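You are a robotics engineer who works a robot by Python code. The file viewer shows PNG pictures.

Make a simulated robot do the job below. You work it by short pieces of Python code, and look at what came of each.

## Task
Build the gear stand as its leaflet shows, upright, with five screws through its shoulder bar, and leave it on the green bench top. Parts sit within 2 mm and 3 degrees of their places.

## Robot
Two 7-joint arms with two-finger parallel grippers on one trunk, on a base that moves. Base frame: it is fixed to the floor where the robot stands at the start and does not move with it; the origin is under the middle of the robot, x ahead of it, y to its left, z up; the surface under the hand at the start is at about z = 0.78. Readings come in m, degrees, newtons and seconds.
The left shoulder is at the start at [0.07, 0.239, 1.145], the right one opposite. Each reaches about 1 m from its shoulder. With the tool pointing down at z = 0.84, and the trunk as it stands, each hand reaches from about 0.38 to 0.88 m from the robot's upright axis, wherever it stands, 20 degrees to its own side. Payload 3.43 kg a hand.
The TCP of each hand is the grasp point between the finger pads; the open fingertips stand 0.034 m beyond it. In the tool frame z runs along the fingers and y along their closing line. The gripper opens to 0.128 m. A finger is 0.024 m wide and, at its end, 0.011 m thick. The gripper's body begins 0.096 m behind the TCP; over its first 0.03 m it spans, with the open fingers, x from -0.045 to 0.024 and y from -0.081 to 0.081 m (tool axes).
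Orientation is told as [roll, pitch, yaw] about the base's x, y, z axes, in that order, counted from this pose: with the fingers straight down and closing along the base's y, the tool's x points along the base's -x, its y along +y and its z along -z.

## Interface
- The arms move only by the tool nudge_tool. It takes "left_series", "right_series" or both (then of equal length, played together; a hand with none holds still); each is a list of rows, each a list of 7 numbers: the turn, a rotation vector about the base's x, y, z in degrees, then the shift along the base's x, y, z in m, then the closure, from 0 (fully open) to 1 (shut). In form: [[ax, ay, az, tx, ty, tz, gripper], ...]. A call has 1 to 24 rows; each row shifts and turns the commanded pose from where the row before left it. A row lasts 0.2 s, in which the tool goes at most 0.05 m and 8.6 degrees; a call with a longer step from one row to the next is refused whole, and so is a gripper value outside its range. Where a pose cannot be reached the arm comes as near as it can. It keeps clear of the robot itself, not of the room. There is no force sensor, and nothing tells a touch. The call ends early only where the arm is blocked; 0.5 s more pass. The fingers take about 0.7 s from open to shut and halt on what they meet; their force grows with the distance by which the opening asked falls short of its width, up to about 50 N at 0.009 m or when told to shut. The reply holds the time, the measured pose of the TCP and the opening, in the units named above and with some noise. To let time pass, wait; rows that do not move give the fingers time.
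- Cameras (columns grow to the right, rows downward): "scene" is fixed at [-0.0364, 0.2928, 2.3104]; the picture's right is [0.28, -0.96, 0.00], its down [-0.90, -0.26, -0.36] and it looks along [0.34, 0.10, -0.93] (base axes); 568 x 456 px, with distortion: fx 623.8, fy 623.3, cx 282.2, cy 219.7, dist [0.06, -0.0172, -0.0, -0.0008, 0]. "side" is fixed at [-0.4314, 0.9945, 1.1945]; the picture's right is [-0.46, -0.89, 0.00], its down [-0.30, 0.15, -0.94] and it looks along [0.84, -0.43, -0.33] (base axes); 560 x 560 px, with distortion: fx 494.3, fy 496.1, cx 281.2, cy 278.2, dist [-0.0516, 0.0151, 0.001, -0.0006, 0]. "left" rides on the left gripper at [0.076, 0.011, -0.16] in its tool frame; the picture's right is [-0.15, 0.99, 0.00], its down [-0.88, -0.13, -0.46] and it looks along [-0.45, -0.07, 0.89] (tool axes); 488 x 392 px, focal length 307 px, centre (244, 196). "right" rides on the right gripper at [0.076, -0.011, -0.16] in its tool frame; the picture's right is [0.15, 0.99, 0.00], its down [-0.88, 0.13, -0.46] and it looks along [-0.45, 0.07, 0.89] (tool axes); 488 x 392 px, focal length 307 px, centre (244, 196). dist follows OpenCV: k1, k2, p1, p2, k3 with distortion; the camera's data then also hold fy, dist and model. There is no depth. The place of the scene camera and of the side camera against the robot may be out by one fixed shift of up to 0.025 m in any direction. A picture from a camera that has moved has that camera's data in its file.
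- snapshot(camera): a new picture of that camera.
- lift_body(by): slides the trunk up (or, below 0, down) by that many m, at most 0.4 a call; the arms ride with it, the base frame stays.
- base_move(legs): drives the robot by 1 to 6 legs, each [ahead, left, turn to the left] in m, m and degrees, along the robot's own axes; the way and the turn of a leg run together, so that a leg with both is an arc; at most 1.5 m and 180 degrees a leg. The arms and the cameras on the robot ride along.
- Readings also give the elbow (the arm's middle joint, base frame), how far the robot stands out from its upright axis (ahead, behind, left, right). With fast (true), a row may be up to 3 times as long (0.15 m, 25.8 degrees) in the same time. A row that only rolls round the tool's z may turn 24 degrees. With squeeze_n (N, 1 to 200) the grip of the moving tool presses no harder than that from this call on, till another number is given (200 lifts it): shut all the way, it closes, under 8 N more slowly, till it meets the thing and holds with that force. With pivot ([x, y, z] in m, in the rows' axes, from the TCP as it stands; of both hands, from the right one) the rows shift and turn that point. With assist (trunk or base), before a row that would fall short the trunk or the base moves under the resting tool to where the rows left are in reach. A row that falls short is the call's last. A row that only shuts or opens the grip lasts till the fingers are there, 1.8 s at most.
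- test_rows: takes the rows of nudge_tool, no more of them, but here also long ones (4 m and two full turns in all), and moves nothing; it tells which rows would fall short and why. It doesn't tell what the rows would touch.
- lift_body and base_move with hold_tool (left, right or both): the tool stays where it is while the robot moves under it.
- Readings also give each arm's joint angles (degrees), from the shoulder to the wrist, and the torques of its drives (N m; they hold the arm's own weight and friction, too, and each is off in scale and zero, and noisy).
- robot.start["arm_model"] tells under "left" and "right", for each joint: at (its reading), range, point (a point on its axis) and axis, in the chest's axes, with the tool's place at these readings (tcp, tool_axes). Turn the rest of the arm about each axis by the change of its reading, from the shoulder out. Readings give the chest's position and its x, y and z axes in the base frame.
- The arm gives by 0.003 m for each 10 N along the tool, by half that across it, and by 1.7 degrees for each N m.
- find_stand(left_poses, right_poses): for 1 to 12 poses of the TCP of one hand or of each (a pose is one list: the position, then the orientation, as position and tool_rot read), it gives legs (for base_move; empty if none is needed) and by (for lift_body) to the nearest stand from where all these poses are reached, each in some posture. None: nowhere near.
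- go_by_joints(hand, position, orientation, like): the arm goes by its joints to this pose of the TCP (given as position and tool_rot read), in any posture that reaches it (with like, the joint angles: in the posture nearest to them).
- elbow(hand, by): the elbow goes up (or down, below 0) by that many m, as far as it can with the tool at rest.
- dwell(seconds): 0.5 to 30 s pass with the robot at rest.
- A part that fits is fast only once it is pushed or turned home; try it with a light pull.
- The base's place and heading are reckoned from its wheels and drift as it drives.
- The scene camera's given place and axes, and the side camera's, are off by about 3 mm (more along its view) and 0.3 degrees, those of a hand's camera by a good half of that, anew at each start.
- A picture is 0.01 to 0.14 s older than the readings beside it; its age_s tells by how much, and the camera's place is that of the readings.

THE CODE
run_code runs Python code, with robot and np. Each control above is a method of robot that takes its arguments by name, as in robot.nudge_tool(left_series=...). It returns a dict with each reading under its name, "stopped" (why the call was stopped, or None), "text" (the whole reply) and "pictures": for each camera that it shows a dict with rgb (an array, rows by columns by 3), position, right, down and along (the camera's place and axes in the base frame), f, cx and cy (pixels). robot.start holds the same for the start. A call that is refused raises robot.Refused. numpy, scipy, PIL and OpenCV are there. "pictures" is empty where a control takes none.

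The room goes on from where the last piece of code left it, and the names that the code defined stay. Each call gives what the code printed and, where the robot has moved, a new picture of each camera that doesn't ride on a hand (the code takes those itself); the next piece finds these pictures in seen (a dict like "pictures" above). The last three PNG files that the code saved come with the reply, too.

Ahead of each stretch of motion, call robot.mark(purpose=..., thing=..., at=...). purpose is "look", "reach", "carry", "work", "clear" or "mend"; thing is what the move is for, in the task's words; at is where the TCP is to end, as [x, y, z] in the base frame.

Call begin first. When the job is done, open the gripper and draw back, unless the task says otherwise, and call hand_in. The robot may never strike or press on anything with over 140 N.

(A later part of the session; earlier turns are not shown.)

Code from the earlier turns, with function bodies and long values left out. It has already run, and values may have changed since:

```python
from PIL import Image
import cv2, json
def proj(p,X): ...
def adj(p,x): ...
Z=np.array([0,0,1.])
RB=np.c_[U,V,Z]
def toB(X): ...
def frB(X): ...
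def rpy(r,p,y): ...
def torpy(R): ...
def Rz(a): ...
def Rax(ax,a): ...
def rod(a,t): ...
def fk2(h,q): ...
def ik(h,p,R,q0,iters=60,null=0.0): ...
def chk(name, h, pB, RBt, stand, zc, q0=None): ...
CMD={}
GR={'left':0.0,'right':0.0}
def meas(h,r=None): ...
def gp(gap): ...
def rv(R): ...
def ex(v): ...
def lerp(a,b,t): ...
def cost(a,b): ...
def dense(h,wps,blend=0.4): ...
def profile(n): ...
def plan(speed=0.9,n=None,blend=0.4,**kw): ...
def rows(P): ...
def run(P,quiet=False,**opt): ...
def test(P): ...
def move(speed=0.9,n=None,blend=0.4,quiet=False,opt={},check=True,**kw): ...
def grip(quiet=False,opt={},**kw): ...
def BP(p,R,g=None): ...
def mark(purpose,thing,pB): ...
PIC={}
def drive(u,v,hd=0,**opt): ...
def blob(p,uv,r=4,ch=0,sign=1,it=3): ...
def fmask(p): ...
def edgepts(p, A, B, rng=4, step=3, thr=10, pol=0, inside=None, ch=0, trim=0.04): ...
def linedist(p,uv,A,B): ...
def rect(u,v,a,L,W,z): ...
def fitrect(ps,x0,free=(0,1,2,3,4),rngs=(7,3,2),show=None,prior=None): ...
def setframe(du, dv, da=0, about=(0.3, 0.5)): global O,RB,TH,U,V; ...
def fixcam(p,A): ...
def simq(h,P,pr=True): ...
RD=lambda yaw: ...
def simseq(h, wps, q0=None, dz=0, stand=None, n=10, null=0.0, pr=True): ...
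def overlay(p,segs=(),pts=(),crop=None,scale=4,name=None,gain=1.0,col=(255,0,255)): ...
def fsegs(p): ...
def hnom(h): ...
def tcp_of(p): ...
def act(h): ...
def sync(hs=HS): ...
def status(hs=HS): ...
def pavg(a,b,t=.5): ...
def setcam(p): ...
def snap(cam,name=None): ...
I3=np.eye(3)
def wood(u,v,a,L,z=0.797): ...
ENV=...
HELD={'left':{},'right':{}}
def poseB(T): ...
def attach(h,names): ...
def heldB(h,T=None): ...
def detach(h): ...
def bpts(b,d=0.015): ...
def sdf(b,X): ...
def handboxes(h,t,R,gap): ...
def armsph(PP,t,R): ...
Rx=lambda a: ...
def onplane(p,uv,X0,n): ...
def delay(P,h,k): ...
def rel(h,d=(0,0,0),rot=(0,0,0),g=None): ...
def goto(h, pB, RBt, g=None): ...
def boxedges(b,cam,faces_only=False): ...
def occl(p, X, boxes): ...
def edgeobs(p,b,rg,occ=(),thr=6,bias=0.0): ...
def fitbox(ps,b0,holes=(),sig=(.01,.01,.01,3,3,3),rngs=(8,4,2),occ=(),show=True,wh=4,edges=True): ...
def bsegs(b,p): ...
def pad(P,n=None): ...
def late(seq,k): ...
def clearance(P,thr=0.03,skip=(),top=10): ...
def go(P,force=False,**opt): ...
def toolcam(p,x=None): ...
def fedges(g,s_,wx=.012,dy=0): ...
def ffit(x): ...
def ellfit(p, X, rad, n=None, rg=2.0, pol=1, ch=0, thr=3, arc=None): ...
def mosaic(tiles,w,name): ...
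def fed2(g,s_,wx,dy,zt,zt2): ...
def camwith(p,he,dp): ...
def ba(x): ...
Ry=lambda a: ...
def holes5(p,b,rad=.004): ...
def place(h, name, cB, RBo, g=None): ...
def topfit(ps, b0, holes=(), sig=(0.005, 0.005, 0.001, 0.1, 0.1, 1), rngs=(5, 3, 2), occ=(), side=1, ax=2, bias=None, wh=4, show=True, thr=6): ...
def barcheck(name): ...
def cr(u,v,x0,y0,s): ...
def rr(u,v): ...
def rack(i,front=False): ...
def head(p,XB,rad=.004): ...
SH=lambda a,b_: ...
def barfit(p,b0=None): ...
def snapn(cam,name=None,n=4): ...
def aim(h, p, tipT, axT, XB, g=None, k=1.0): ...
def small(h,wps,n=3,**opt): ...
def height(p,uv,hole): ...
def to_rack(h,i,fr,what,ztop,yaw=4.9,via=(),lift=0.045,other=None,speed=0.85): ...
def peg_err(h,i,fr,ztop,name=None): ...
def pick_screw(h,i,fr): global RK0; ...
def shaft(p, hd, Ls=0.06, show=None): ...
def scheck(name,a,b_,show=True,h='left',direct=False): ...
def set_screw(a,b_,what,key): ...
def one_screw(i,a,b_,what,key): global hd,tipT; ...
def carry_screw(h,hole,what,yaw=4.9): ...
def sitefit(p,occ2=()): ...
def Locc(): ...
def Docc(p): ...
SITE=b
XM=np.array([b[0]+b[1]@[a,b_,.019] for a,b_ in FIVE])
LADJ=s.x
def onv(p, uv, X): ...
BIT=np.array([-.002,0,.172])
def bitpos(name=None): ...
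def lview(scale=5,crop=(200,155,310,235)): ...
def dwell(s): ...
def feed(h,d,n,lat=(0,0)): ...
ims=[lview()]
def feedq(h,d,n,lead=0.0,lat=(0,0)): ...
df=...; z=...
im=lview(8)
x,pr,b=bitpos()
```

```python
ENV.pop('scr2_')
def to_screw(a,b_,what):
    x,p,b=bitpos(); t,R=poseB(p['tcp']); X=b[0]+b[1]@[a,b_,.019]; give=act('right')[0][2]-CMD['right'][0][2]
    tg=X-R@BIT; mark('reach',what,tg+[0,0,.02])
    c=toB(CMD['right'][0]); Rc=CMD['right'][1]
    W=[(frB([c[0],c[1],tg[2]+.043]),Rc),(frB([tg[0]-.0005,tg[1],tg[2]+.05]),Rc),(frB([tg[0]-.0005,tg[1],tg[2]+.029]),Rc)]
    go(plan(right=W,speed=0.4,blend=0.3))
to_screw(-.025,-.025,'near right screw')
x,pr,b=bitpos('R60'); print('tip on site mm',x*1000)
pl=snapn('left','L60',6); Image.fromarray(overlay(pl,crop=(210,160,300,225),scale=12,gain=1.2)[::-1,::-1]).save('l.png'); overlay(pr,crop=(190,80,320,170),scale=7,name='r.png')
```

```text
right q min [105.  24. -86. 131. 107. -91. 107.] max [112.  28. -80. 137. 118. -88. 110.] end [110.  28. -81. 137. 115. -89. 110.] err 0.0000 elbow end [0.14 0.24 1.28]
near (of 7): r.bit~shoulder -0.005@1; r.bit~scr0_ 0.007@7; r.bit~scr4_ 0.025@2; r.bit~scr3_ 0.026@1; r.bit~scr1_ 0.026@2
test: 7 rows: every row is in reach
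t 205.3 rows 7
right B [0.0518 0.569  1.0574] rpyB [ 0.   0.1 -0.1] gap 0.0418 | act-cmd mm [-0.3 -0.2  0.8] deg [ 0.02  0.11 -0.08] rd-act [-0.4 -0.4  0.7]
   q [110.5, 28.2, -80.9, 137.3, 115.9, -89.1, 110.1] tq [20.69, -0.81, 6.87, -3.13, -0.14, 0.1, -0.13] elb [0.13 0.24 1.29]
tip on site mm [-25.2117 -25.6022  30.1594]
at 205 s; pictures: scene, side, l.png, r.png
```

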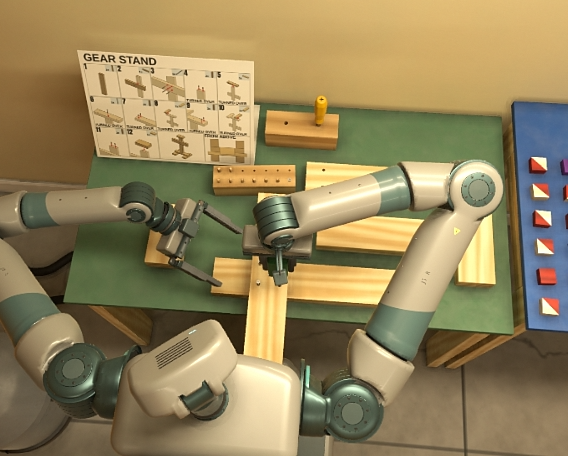

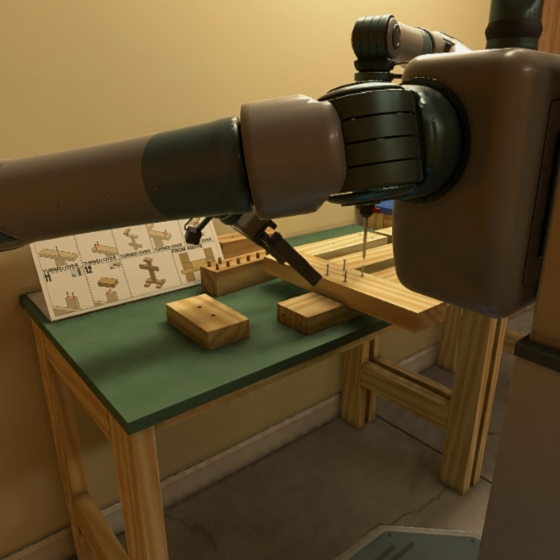

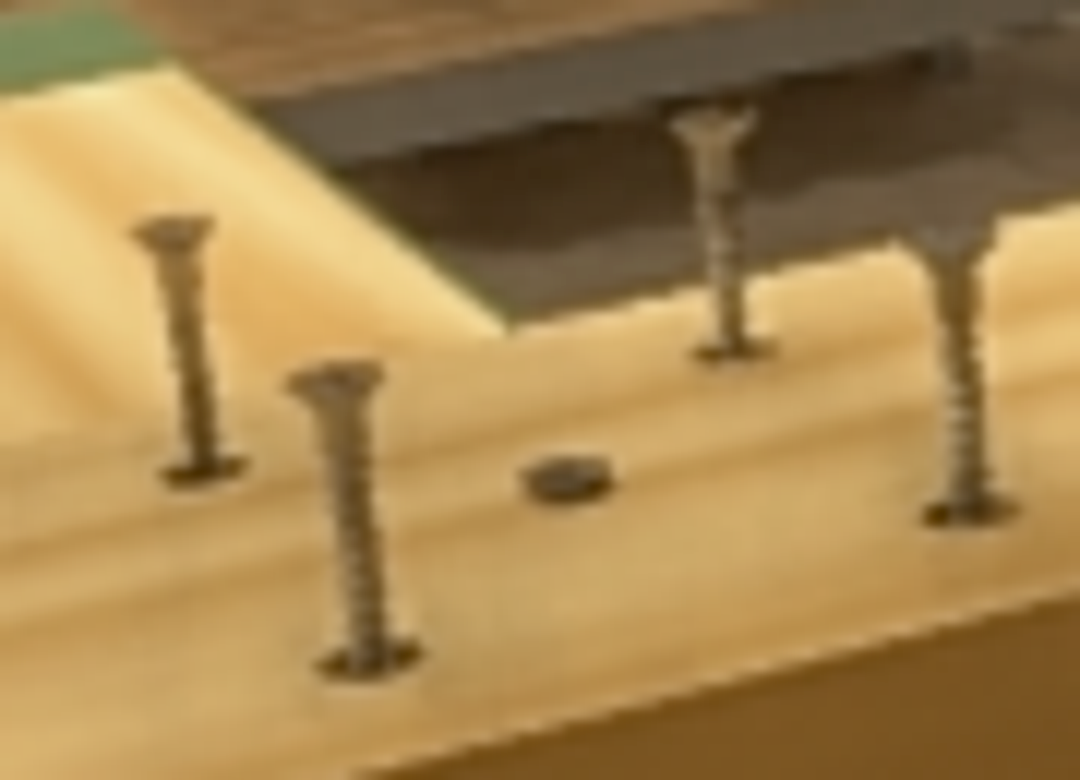

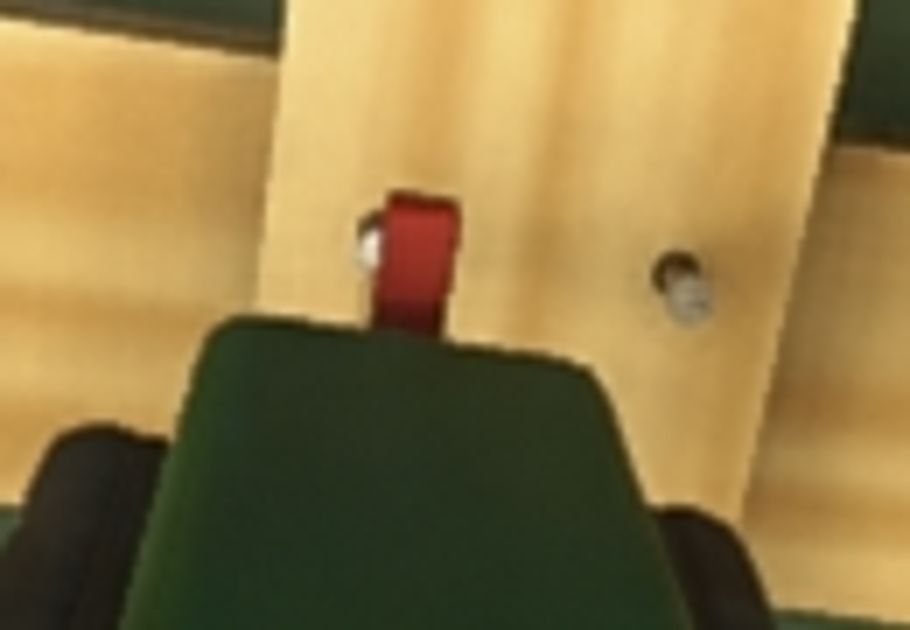

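```python
plc=adj(pl,LADJ); t,R=poseB(pr['tcp']); X0=SITE[0]+SITE[1]@(x+[0,0,.019])
Image.fromarray(overlay(plc,pts=[frB(X0)]+[frB(XM[2]+[0,0,z]) for z in(0,)],crop=(210,165,290,250),scale=11,gain=1.4)[::-1,::-1]).save('l.png')
mosaic([overlay(PIC[n],crop=(190,95,310,275),scale=5,gain=1.5) for n in('R55','R60')],2,'r.png')
for n in('R53','R55','R60'):
    q=PIC[n]; g=q['rgb'].astype(float); w=g[215:250,228:263,0]; w=np.clip(w-np.median(w)-20,0,None); yy,xx=np.mgrid[215:250,228:263]; print(n,'cross',(w*xx).sum()/w.sum(),(w*yy).sum()/w.sum(),end=' ')
    w=np.clip(g[100:135,235:262,0]-2*g[100:135,235:262,1],0,None); yy,xx=np.mgrid[100:135,235:262]; print('lever',(w*xx).sum()/w.sum(),(w*yy).sum()/w.sum())
```

```text
R53 cross 244.50352451137456 231.95578340275551 lever 248.68592648539777 116.02807150050353
R55 cross 244.54827732879625 232.98051892811569 lever 248.69307692307692 116.05584615384615
R60 cross 244.93535317949622 237.76968469261934 lever 249.01533603969327 116.15245827695084
at 205 s; pictures: l.png, r.png
```

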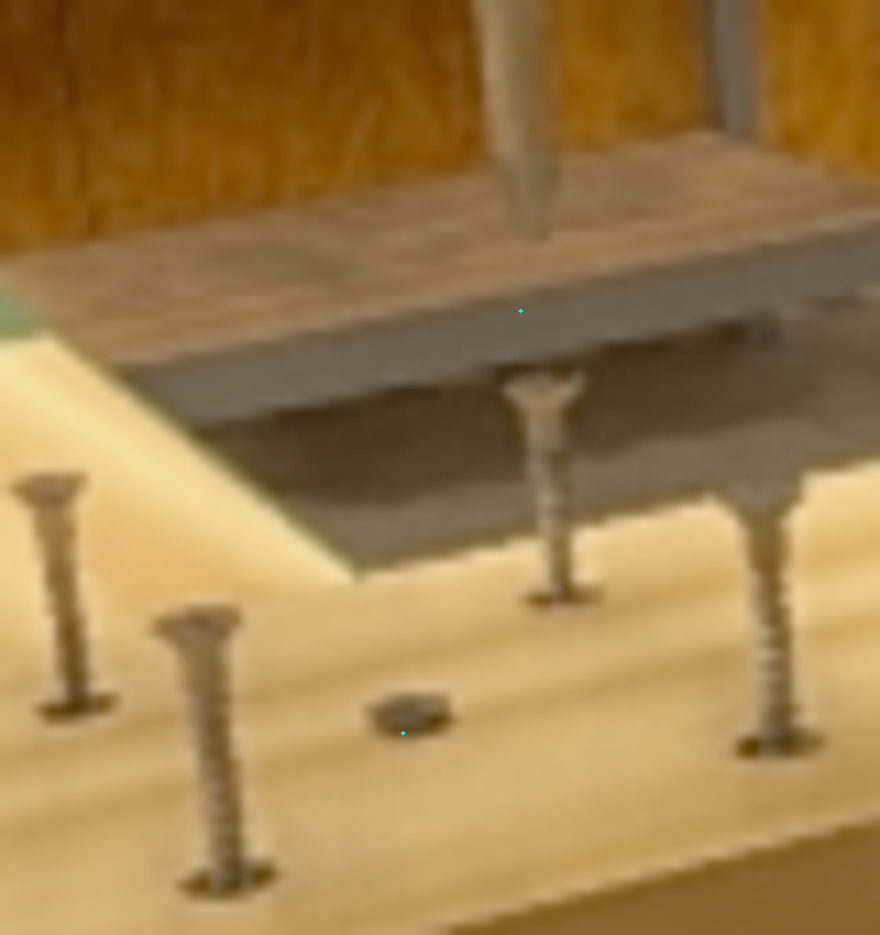

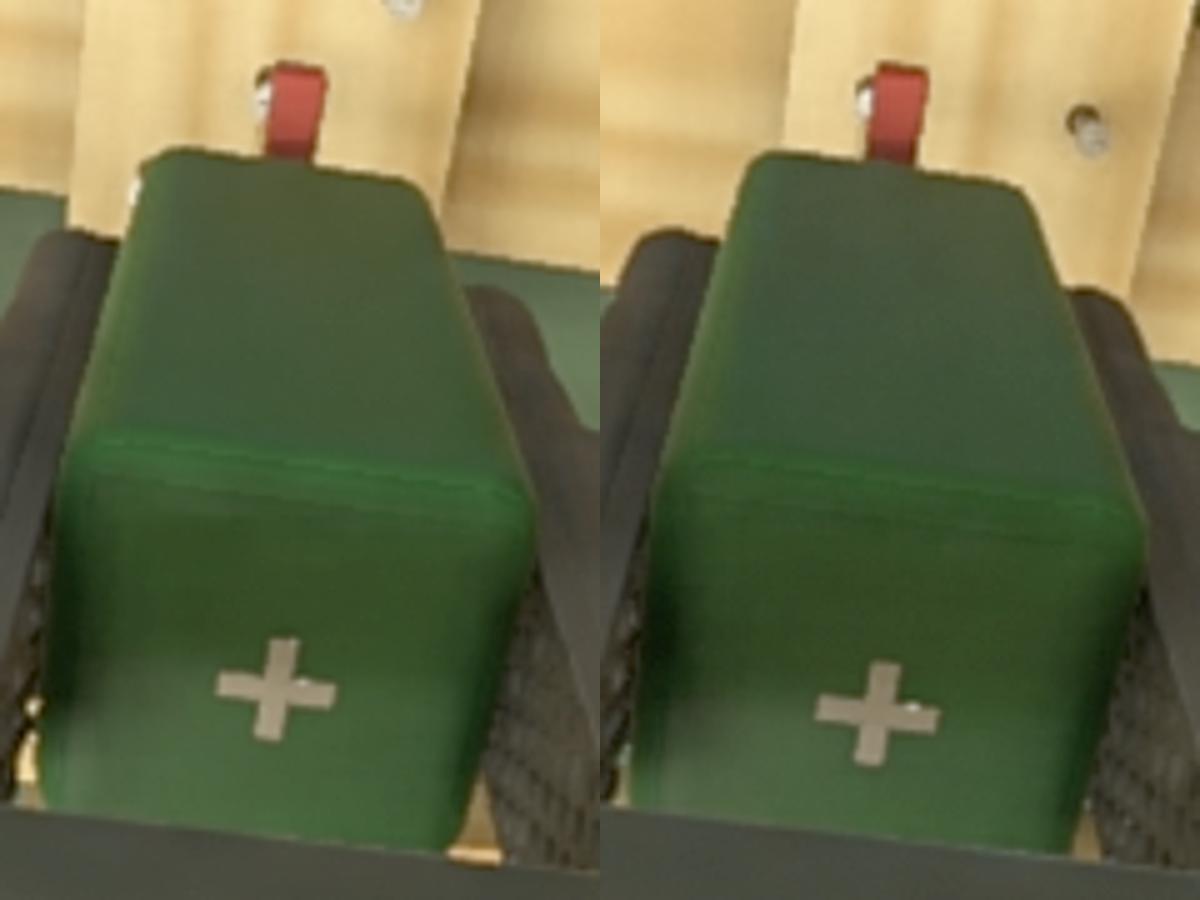

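```python
BIT=np.array([-.001,0,.1665]); HELD['right']['bit']=(np.array([-.001,0,.12]),I3,np.array([.003,.003,.046]))
def drive_screw(a,b_,lean,what):
    x,p,b=bitpos(); e=np.array([a,b_])+lean-x[:2]; print('tip on site',(x*1000).round(1),'err',(e*1000).round(1)); assert np.abs(e).max()<.004
    mark('work',what,poseB(p['tcp'])[0]+[e[0],e[1],-x[2]])
    small('right',[rel('right',(e[0],e[1],-(x[2]-.024)*.6)),rel('right',(e[0],e[1],-(x[2]-.024)))],n=3)
    x,p,b=bitpos(); e=np.array([a,b_])+lean-x[:2]; print('tip on site',(x*1000).round(1),'err',(e*1000).round(1)); im=lview(); assert np.abs(e).max()<.0022
    z0=act('right')[0][2]; off=z0-CMD['right'][0][2]; zc=z0-(x[2]-.0195)
    z,df=feedq('right',0.0,4,lead=x[2]-.0195+.005,lat=e*.8); im2=lview()
    if z>zc+0.0022: print('bit not in the head?',z,zc); mosaic([im,im2],2,'l.png'); return False
    for k in range(3):
        z,df=feedq('right',0.0062,24,lead=np.clip(0.0068-(df-off),-.002,.003))
        if z<zc-0.019: break
    for k in range(6):
        z1=z; z,df=feedq('right',0.0008,4,lead=np.clip(0.007-(df-off),-.001,.003))
        if k>0 and z1-z<0.0004 and z<zc-0.021: break
    print('sank mm',(zc-z)*1000); mosaic([im,im2,lview(),lview()],2,'l.png'); return True
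drive_screw(-.025,-.025,np.array([-.0008,.0003]),'near right screw')
```

```text
tip on site [-26.2 -25.6  35.7] err [0.4 0.9]
  cmd mm [  0.4   0.9 -11.7] act-cmd [ 0.7 -0.8 -0.9] z 1.0440 gap 0.0418 dq [-1.3 -0.2 -1.1  0.8 -2.1  0.6  0.6] tq [21.58, -1.54, 8.34, -2.54] t 206.3
tip on site [-25.4 -24.8  22.1] err [-0.4  0.1]
  feed: z 1.0417 give 4.4 rot [-0.1 -0.  -0. ] tq [17.3, 5.38, -0.11, -0.03] t 207.2
  feed: z 1.0345 give 4.9 rot [-0.1 -0.1  0.4] tq [16.74, 3.69, -0.06, 0.04] t 213.0
  feed: z 1.0284 give 6.0 rot [-0.2 -0.   0.6] tq [15.39, 2.78, -0.5, 0.35] t 218.1
  feed: z 1.0231 give 6.8 rot [-0.2 -0.1  0.7] tq [14.17, 1.87, -0.2, 0.4] t 223.3
  feed: z 1.0217 give 5.5 rot [-0.1 -0.3  0.9] tq [14.41, 2.24, -0.04, 0.38] t 224.7
  feed: z 1.0209 give 6.1 rot [-0.2 -0.1  0.8] tq [13.09, 1.76, -0.27, 0.36] t 225.9
  feed: z 1.0205 give 6.5 rot [-0.2 -0.   0.9] tq [15.28, 1.5, -0.49, 0.56] t 227.0
  feed: z 1.0197 give 6.1 rot [-0.4 -0.1  0.9] tq [13.91, 2.47, -0.35, 0.36] t 228.0
  feed: z 1.0192 give 6.4 rot [-0.3 -0.1  0.9] tq [14.59, 2.95, -0.3, 0.34] t 229.1
  feed: z 1.0185 give 6.2 rot [-0.3 -0.2  0.6] tq [15.79, 1.94, -0.18, 0.32] t 230.5
sank mm 22.883799610354583
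at 231 s; pictures: scene, side, l.png
```

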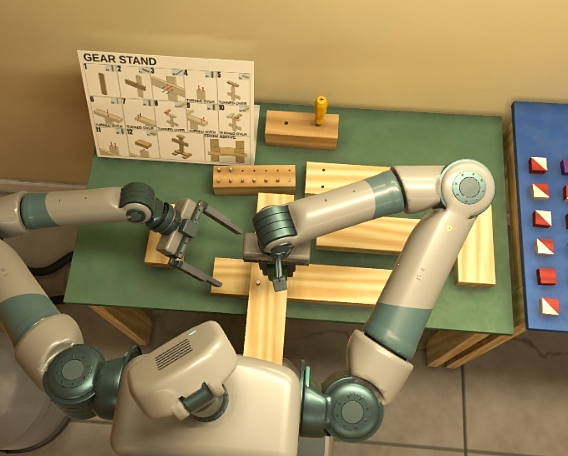

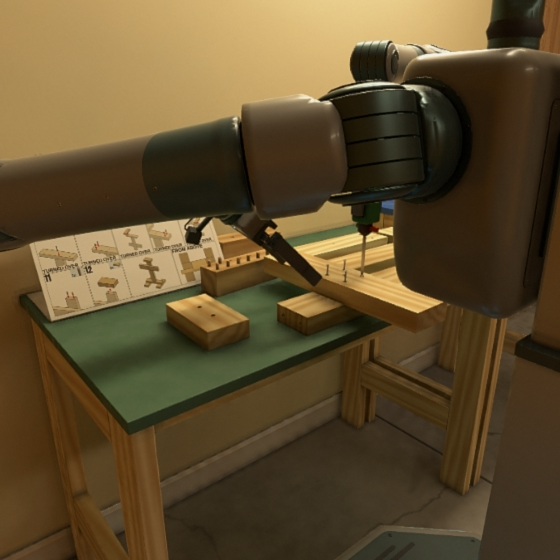

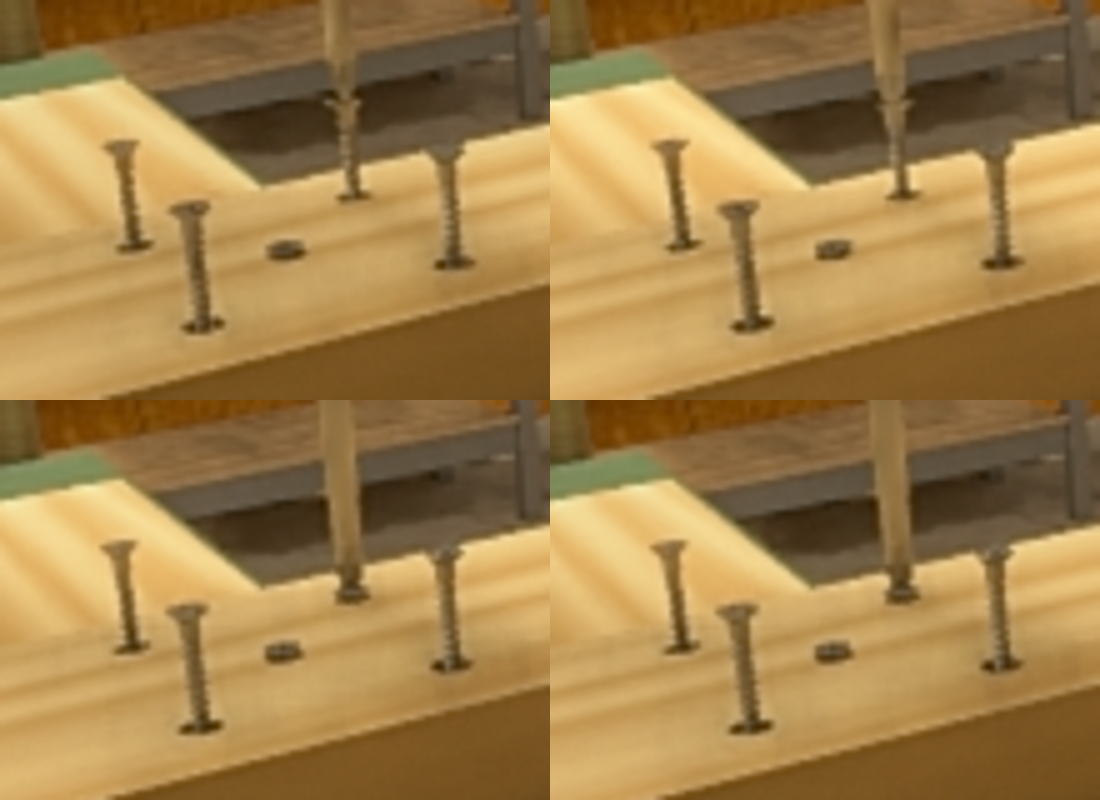

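```python
def lz(n=8,crop=(228,178,268,208)): return overlay(snapn('left',None,n),crop=crop,scale=14,gain=1.2)[::-1,::-1]
ims=[lz()]
z,df=feedq('right',0.0,3,lead=-0.0058); ims.append(lz())
z,df=feedq('right',0.0,10,lead=0.012); ims.append(lz())
z,df=feedq('right',0.0,3,lead=-0.006); ims.append(lz())
mosaic(ims,2,'l.png')
```

```text
feed: z 1.0178 give -0.3 rot [-0.   0.1  0.4] tq [19.04, 5.3, -0.23, 0.15] t 231.3
  feed: z 1.0155 give 9.4 rot [-0.4 -0.1  1.4] tq [11.86, 0.03, -0.68, 0.54] t 233.3
  feed: z 1.0155 give 3.4 rot [-0.2  0.2  0.9] tq [17.88, 4.58, -0.84, 0.69] t 234.5
at 235 s; pictures: scene, side, l.png
```

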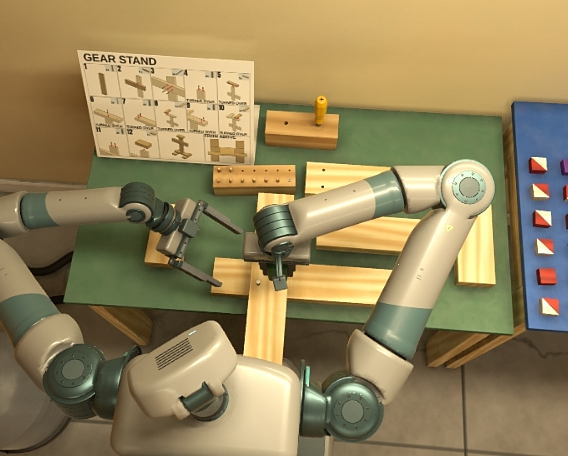

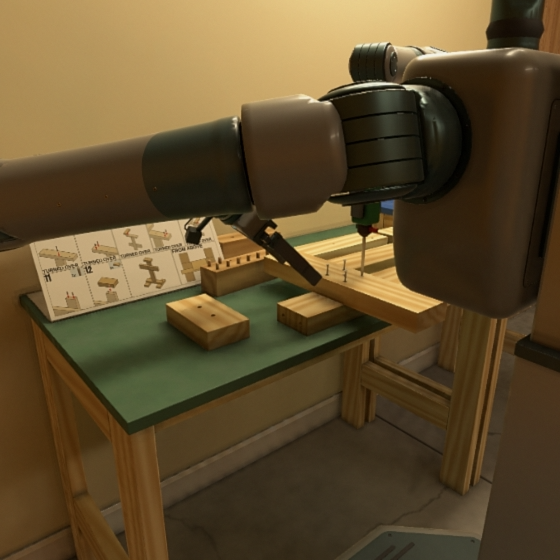

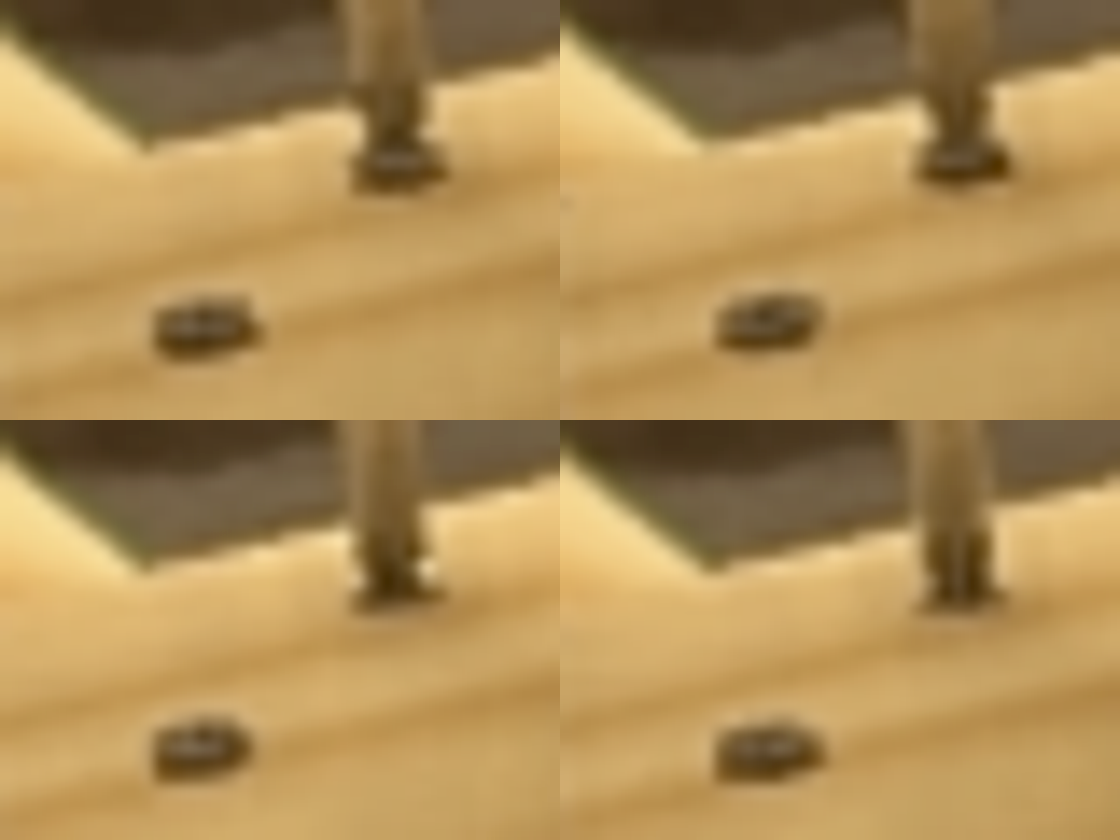

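```python
ENV.pop('scr0_')
def rezero(a,b_,depth=-.003):
    global BIT
    x,p,b=bitpos(); print('tip on site by old model',(x*1000).round(1)); t,R=poseB(p['tcp'])
    BIT=BIT+[0,0,x[2]-depth]; print('BIT',BIT); HELD['right']['bit']=(np.array([BIT[0],0,BIT[2]-.046]),I3,np.array([.003,.003,.046]))
rezero(-.025,-.025)
def to_screw(a,b_,what,hh=.022,clear=.04):
    x,p,b=bitpos(); t,R=poseB(p['tcp']); X=b[0]+b[1]@[a,b_,.019]
    tg=X-R@BIT; mark('reach',what,tg+[0,0,hh]); c=toB(CMD['right'][0]); Rc=CMD['right'][1]
    W=[(frB([c[0],c[1],tg[2]+clear-.006]),Rc),(frB([tg[0]-.0005,tg[1],tg[2]+max(clear,hh+.028)]),Rc),(frB([tg[0]-.0005,tg[1],tg[2]+hh+.007]),Rc)]
    go(plan(right=W,speed=0.4,blend=0.3))
def ladjust(pl):
    # left camera moved onto the site frame by the post's end and the bar's edge
    r_=PIC['L55']; g=lambda q:q['rgb'][20:160,130:290,0].astype(np.float32); M=np.eye(2,3,dtype=np.float32)
    cc,M=cv2.findTransformECC(g(r_),g(pl),M,cv2.MOTION_EUCLIDEAN,(3,100,1e-6),None,3)
    im=cv2.warpAffine(pl['rgb'],np.c_[M[:,:2],M[:,2]+[130,20]-M[:,:2]@[130,20]],(488,392),flags=cv2.INTER_CUBIC|cv2.WARP_INVERSE_MAP)
    q=adj(r_,LADJ); q['rgb']=im; return q
def tipview(name='l.png'):
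    x,pr,b=bitpos(); q=ladjust(snapn('left',None,4)); X0=SITE[0]+SITE[1]@(x+[0,0,.019]); c=proj(q,frB(X0))[0]
    im=overlay(q,pts=[frB(X0)],crop=(int(c[0])-20,int(c[1])-20,int(c[0])+20,int(c[1])+20),scale=14,gain=1.4)[::-1,::-1]
    Image.fromarray(im).save(name); print('tip on site',(x*1000).round(1),'mm per px of this view %.3f'%(np.linalg.norm(frB(X0)-q['position'])/307/14*1000)); return im
to_screw(0,0,'middle screw',hh=.0015,clear=.025); tipview();
```

```text
tip on site by old model [-25.1 -24.5  -7.4]
BIT [-0.001   0.      0.1621]
right q min [106.  24. -85. 132. 108. -89. 108.] max [108.  27. -83. 139. 112. -87. 112.] end [106.  24. -85. 133. 109. -89. 108.] err 0.0001 elbow end [0.16 0.27 1.26]
near (of 6): r.bit~shoulder 0.002@1; r.bit~scr4_ 0.024@5; r.bit~scr3_ 0.026@5; r.bit~scr1_ 0.026@6
test: 6 rows: every row is in reach
t 236.6 rows 6
right B [0.0794 0.5952 1.0243] rpyB [0.1 0.  0. ] gap 0.0418 | act-cmd mm [ 0.6  0.  -1.6] deg [0.11 0.04 0.01] rd-act [ 0.3 -0.7  0.3]
   q [106.4, 24.8, -84.7, 133.7, 109.0, -88.5, 108.9] tq [22.05, -0.09, 8.46, -2.16, -0.08, -0.05, -0.13] elb [0.15 0.26 1.26]
tip on site [ 0.8 -0.9  6.8] mm per px of this view 0.071
at 237 s; pictures: scene, side, l.png
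```

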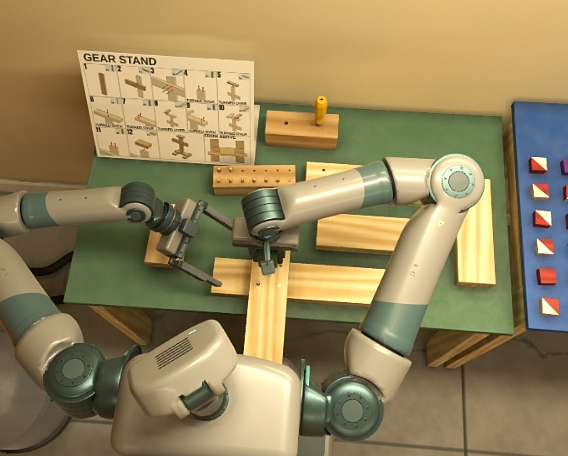

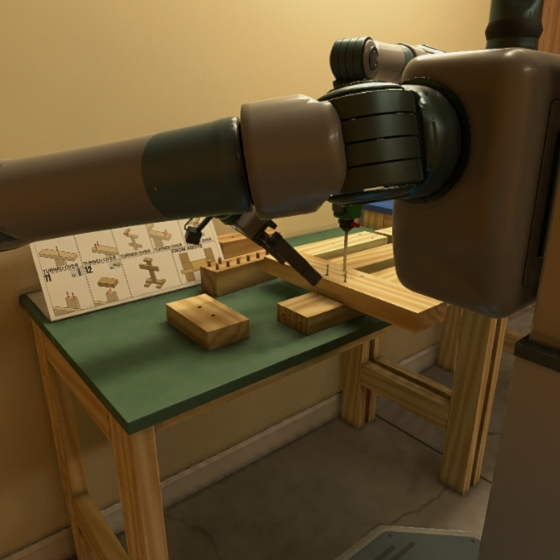

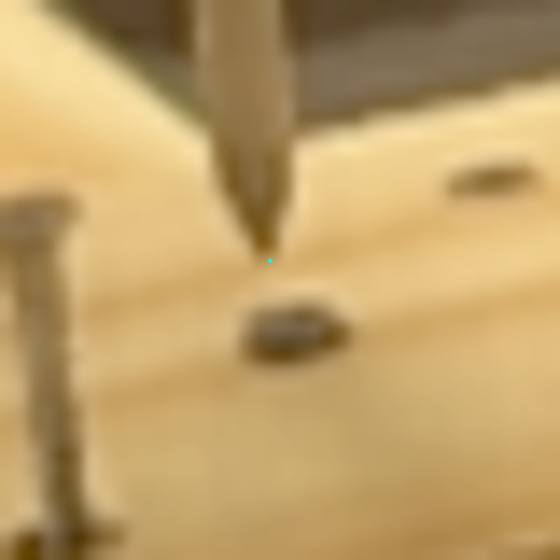

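```python
mark('work','middle screw',(0.079,0.595,1.014))
small('right',[rel('right',(-0.0009,0.0005,-0.003)),rel('right',(-0.0009,0.0005,-0.007))],n=3); ims=[lz(4)]; print(bitpos()[0]*1000)
z,df=feedq('right',0.002,10,lead=0.012); ims.append(lz(4))
z,df=feedq('right',0.0,5); ims.append(lz(4))
z,df=feedq('right',0.0,3,lead=-0.007); ims.append(lz(4))
mosaic(ims,2,'l.png'); print(bitpos()[0]*1000)
```

```text
cmd mm [-0.9  0.5 -7. ] act-cmd [-0.4 -0.7 -1.2] z 1.0177 gap 0.0418 dq [-0.5 -0.3 -0.6  0.5 -0.9  0.4  1.1] tq [21.11, 0.05, 7.02, -1.32] t 237.8
[-0.3333  0.3765  0.254 ]
  feed: z 1.0147 give 9.8 rot [-0.4 -0.2  1.3] tq [12.08, -1.03, -0.54, 0.41] t 240.2
  feed: z 1.0143 give 9.4 rot [-0.3 -0.1  0.6] tq [12.74, -0.65, -0.51, 0.1] t 241.4
  feed: z 1.0146 give 2.7 rot [-0.5  0.2  0.6] tq [18.3, 4.43, -0.68, 0.25] t 242.4
[-0.0182  0.5567 -4.2652]
at 242 s; pictures: scene, side, l.png
```

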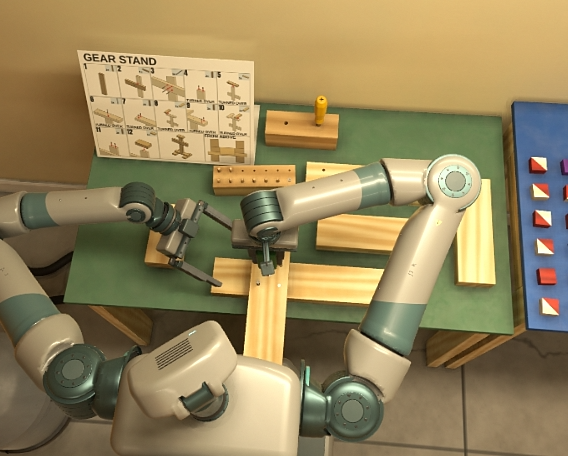

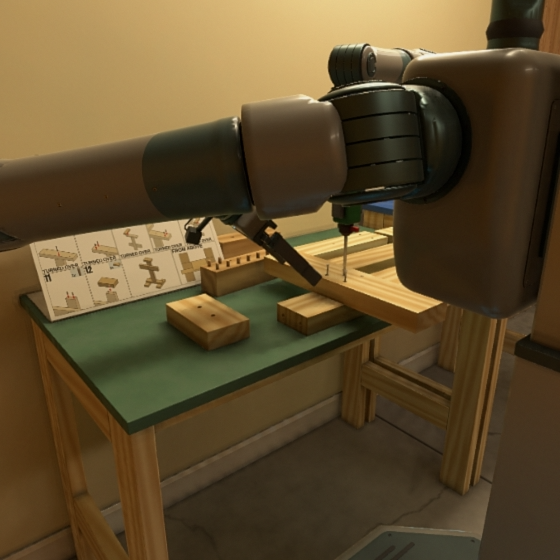

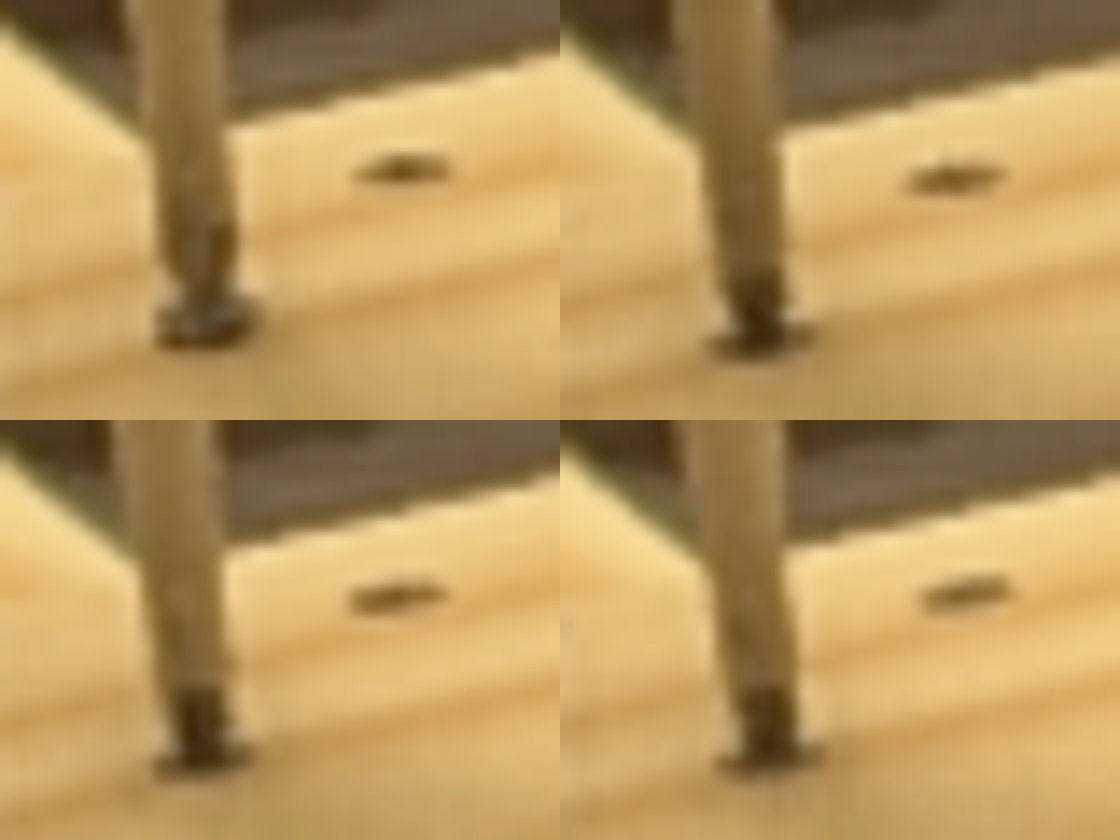

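```python
rezero(0,0)
def drive_screw(a,b_,lean,what):
    x,p,b=bitpos(); e=np.array([a,b_])+lean-x[:2]; print('tip on site',(x*1000).round(1),'err',(e*1000).round(1)); assert np.abs(e).max()<.004
    mark('work',what,poseB(p['tcp'])[0]+[e[0],e[1],-x[2]])
    small('right',[rel('right',(e[0],e[1],-(x[2]-.0235)*.6)),rel('right',(e[0],e[1],-(x[2]-.0235)))],n=3)
    x,p,b=bitpos(); e=np.array([a,b_])+lean-x[:2]; print('tip on site',(x*1000).round(1),'err',(e*1000).round(1)); im=lview(); assert np.abs(e).max()<.0022
    z0=act('right')[0][2]; off=z0-CMD['right'][0][2]; zc=z0-(x[2]-.0195)
    z,df=feedq('right',0.0,4,lead=x[2]-.0195+.005,lat=e*.8); im2=lview()
    if z>zc+0.0022: print('bit not in the head?',z,zc); mosaic([im,im2],2,'l.png'); return False
    for k in range(2): z,df=feedq('right',0.0066,24,lead=np.clip(0.0068-(df-off),-.002,.003))
    z,df=feedq('right',0.0105,24,lead=np.clip(0.0068-(df-off),-.002,.003))
    z,df=feedq('right',0.0025,12,lead=np.clip(0.0112-(df-off),-.002,.004))
    z,df=feedq('right',0,3,lead=-(df-off)+.002)
    c=proj(adj(PIC['L55'],LADJ),frB(SITE[0]+SITE[1]@[a,b_,.019]))[0]
    im3=overlay(ladjust(snapn('left',None,4)),crop=(int(c[0])-27,int(c[1])-20,int(c[0])+28,int(c[1])+20),scale=10,gain=1.2)[::-1,::-1]
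    print('sank mm',(zc-z)*1000); mosaic([im,im2,lview(),im3],2,'l.png'); return True
to_screw(-.025,.025,'near left screw'); tipview('l2.png')
drive_screw(-.025,.025,np.array([-.0008,.0003]),'near left screw')
```

```text
tip on site by old model [-0.   0.6 -4.3]
BIT [-0.001   0.      0.1608]
right q min [105.  20. -86. 131. 107. -90. 108.] max [111.  24. -82. 133. 115. -88. 113.] end [109.  20. -83. 133. 112. -88. 113.] err 0.0001 elbow end [0.16 0.3  1.28]
near (of 7): r.bit~shoulder 0.003@1; r.bit~scr1_ 0.007@7; r.bit~scr4_ 0.024@1; r.bit~scr3_ 0.027@1
test: 7 rows: every row is in reach
t 244.2 rows 7
right B [0.054  0.621  1.0421] rpyB [-0.   0.1 -0.1] gap 0.0418 | act-cmd mm [ 0.3  0.8 -3.2] deg [-0.03  0.1  -0.08] rd-act [-0.   0.2  0.5]
   q [109.1, 19.8, -82.8, 133.7, 112.3, -87.3, 114.2] tq [21.33, -1.32, 8.92, -2.43, -0.06, 0.1, -0.12] elb [0.16 0.3  1.28]
tip on site [-24.1  26.9  25.9] mm per px of this view 0.066
tip on site [-24.1  26.9  25.9] err [-1.7 -1.6]
  cmd mm [-1.7 -1.6 -2.4] act-cmd [ 0.3 -0.5 -3.8] z 1.0391 gap 0.0418 dq [-0.1  0.3 -0.1  0.6 -0.2  0.2  0.2] tq [21.17, 0.59, 8.34, -3.38] t 245.1
tip on site [-25.6  24.1  23.1] err [-0.2  1.2]
  feed: z 1.0363 give 2.0 rot [0. 0. 0.] tq [18.86, 5.38, 0.0, -0.11] t 246.0
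  feed: z 1.0293 give 2.6 rot [-0.2 -0.4  0.5] tq [17.56, 4.17, 0.14, 0.14] t 251.6
  feed: z 1.0236 give 3.9 rot [-0.2 -0.2  0.6] tq [14.94, 2.27, -0.16, 0.14] t 257.1
  feed: z 1.0170 give 6.9 rot [-0.1 -0.2  0.7] tq [14.46, 0.94, -0.31, 0.33] t 262.2
  feed: z 1.0132 give 6.1 rot [-0.2 -0.1  1. ] tq [13.7, 0.82, -0.52, 0.46] t 264.9
  feed: z 1.0132 give -1.8 rot [-0.   0.2  0.2] tq [21.28, 6.91, -0.25, 0.06] t 266.2
sank mm 22.244084182887036
at 266 s; pictures: scene, side, l2.png, l.png
```

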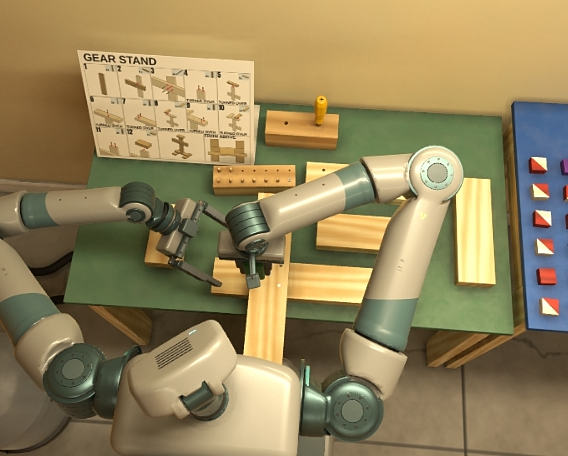

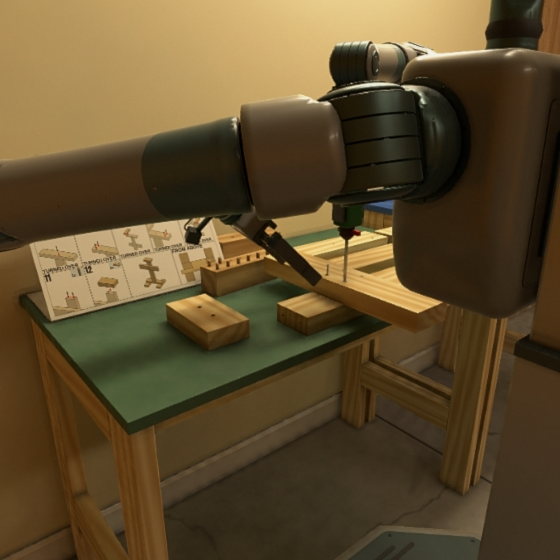

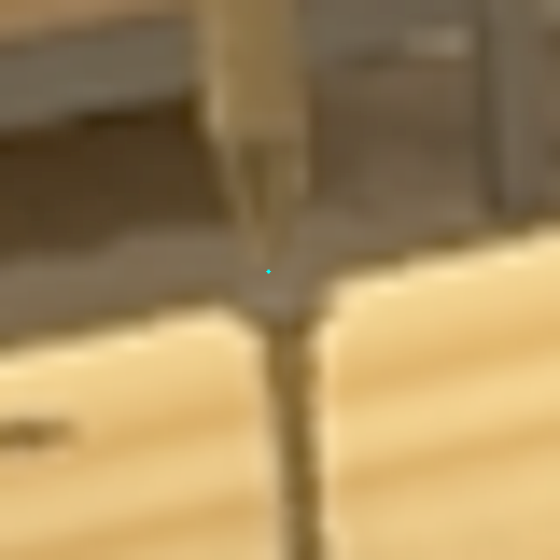

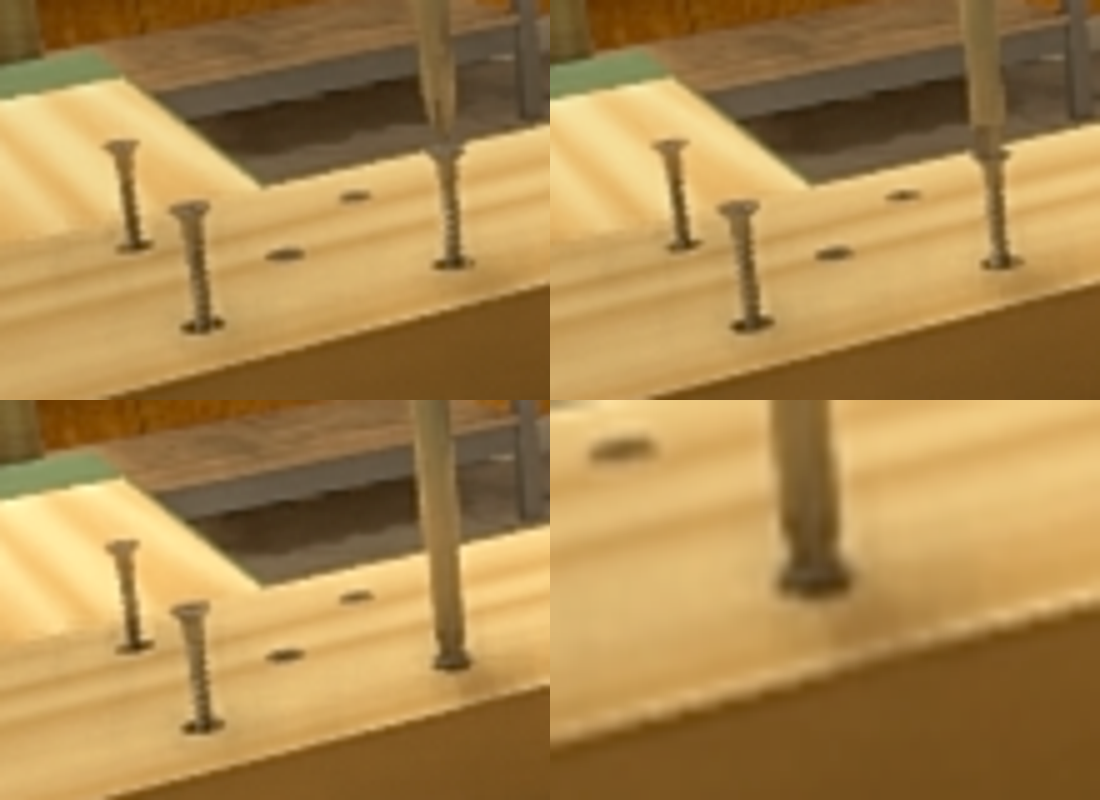

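```python
def headview(a,b_):
    c=proj(adj(PIC['L55'],LADJ),frB(SITE[0]+SITE[1]@[a,b_,.019]))[0]
    return overlay(ladjust(snapn('left',None,4)),crop=(int(c[0])-27,int(c[1])-20,int(c[0])+28,int(c[1])+20),scale=10,gain=1.2)[::-1,::-1]
def repress(up,press=.012,hold=9,back=.008,h='right'):
    a=(CMD[h][0],CMD[h][1],GR[h]); zs=[up*.6,up,up]+list(up-press*np.array([.35,.7,1]))+list(up-press-np.linspace(0,.002,hold+1)[1:])
    r=run({h:[a]+[(a[0]+Z*z,a[1],a[2]) for z in zs]},True); z=r[h+'_position'][2]
    print('  repress: z %.4f give %.1f'%(z,(z-CMD[h][0][2])*1000),'rot',np.round(np.degrees(rv(meas(h)[1]@CMD[h][1].T)),1),'tq',r[h+'_joint torques'][::2],'t',r['clock'])
    if back: feedq(h,0,3,lead=-back)
repress(0.0025); Image.fromarray(headview(-.025,.025)).save('l.png'); print(bitpos()[0]*1000)
```

```text
repress: z 1.0119 give 8.4 rot [-0.  -0.3  1.1] tq [13.34, 0.12, 0.07, 0.53] t 269.3
  feed: z 1.0122 give 0.7 rot [ 0.  -0.1  0.5] tq [19.71, 4.72, 0.43, 0.01] t 270.4
[-24.9672  25.1783  -4.5516]
at 270 s; pictures: scene, side, l.png
```

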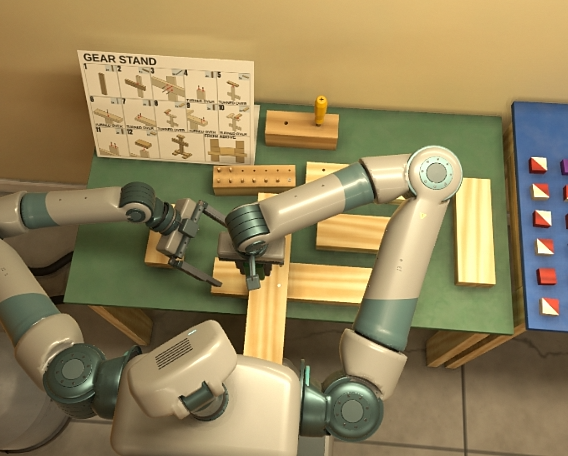

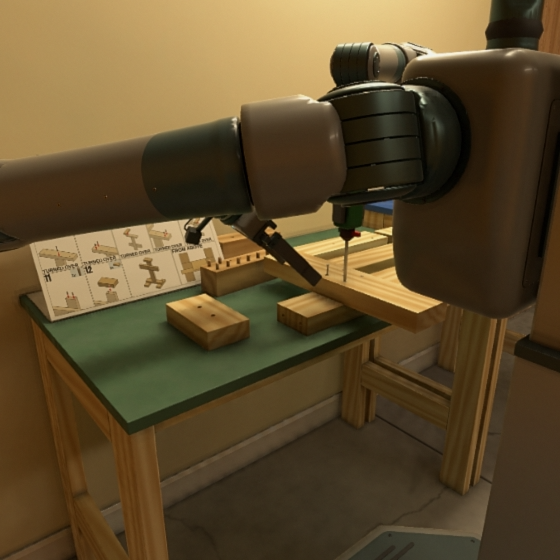

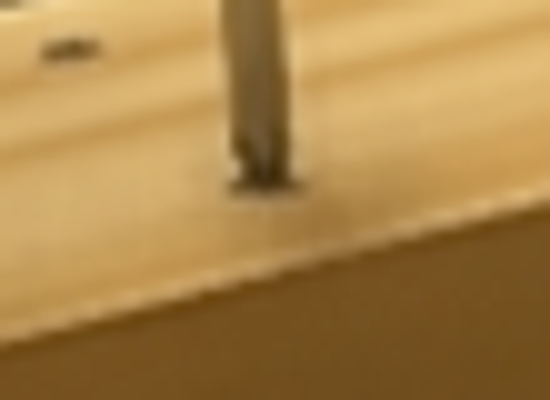

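```python
ENV.pop('scr1_'); rezero(-.025,.025)
def drive_screw(a,b_,lean,what,fin=0.0135):
    x,p,b=bitpos(); e=np.array([a,b_])+lean-x[:2]; print('tip on site',(x*1000).round(1),'err',(e*1000).round(1)); assert np.abs(e).max()<.004
    mark('work',what,poseB(p['tcp'])[0]+[e[0],e[1],-x[2]])
    small('right',[rel('right',(e[0]*.8,e[1]*.8,-(x[2]-.0235)*.6)),rel('right',(e[0]*.8,e[1]*.8,-(x[2]-.0235)))],n=3)
    x,p,b=bitpos(); e=np.array([a,b_])+lean-x[:2]; print('tip on site',(x*1000).round(1),'err',(e*1000).round(1)); im=lview(); assert np.abs(e).max()<.0022
    z0=act('right')[0][2]; off=z0-CMD['right'][0][2]; zc=z0-(x[2]-.0195)
    z,df=feedq('right',0.0,4,lead=x[2]-.0195+.005,lat=e*.8); im2=lview()
    if z>zc+0.0022: print('bit not in the head?',z,zc); mosaic([im,im2],2,'l.png'); return False
    for k in range(2): z,df=feedq('right',0.0066,24,lead=np.clip(0.0068-(df-off),-.002,.003))
    z,df=feedq('right',0.012,24,lead=np.clip(0.0068-(df-off),-.002,.003))
    z,df=feedq('right',0.003,15,lead=np.clip(fin-(df-off),-.002,.004))
    z,df=feedq('right',0,3,lead=-(df-off)+.001)
    print('sank mm',(zc-z)*1000,'off',off); mosaic([im,im2,lview(),headview(a,b_)],2,'l.png'); return True
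to_screw(.025,.025,'far left screw',hh=.024); tipview('l2.png')
drive_screw(.025,.025,np.array([-.0002,.0001]),'far left screw')
```

```text
tip on site by old model [-25.   25.2  -4.6]
BIT [-0.001   0.      0.1593]
right q min [106.  20. -86. 125. 108. -91. 105.] max [109.  22. -82. 135. 113. -86. 115.] end [107.  22. -84. 126. 110. -90. 105.] err 0.0001 elbow end [0.16 0.29 1.27]
near (of 7): r.bit~shoulder 0.005@1; r.bit~scr4_ 0.009@7
test: 7 rows: every row is in reach
t 272.2 rows 7
right B [0.1007 0.619  1.0432] rpyB [-0.   0.1  0. ] gap 0.0418 | act-cmd mm [-1.2 -0.8 -2.5] deg [-0.03  0.05  0.  ] rd-act [ 0.2 -0.4 -0. ]
   q [107.4, 21.8, -84.0, 127.3, 110.3, -90.0, 106.0] tq [22.99, -0.06, 8.96, -3.3, -0.14, 0.08, -0.18] elb [0.16 0.29 1.27]
tip on site [23.  24.1 28.5] mm per px of this view 0.063
tip on site [23.  24.1 28.6] err [1.8 1. ]
  cmd mm [ 1.5  0.8 -5.1] act-cmd [-0.1 -0.2 -2.4] z 1.0382 gap 0.0418 dq [-0.5 -0.1 -0.4 -0.1 -0.8  0.2 -0.1] tq [22.81, 0.33, 8.89, -2.03] t 273.3
tip on site [25.  25.9 23.3] err [-0.2 -0.8]
  feed: z 1.0332 give 1.4 rot [0.1 0.  0.1] tq [18.33, 4.51, -0.07, -0.13] t 274.2
  feed: z 1.0242 give 2.0 rot [-0.3  0.3  0.5] tq [18.16, 4.85, -0.83, 0.08] t 279.8
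  feed: z 1.0182 give 5.0 rot [-0.1  0.3  0.7] tq [16.09, 1.69, -0.42, 0.35] t 285.1
  feed: z 1.0123 give 10.5 rot [-0.2 -0.   1.2] tq [12.17, -1.87, -0.85, 0.64] t 290.2
  feed: z 1.0105 give 12.3 rot [-0.1 -0.   1. ] tq [10.59, -2.31, -0.73, 0.34] t 293.5
  feed: z 1.0105 give -1.4 rot [-0.   0.2  0.5] tq [20.99, 8.14, -0.18, -0.12] t 294.4
sank mm 23.870630136948012 off -0.002427793013350721
at 294 s; pictures: scene, side, l2.png, l.png
```

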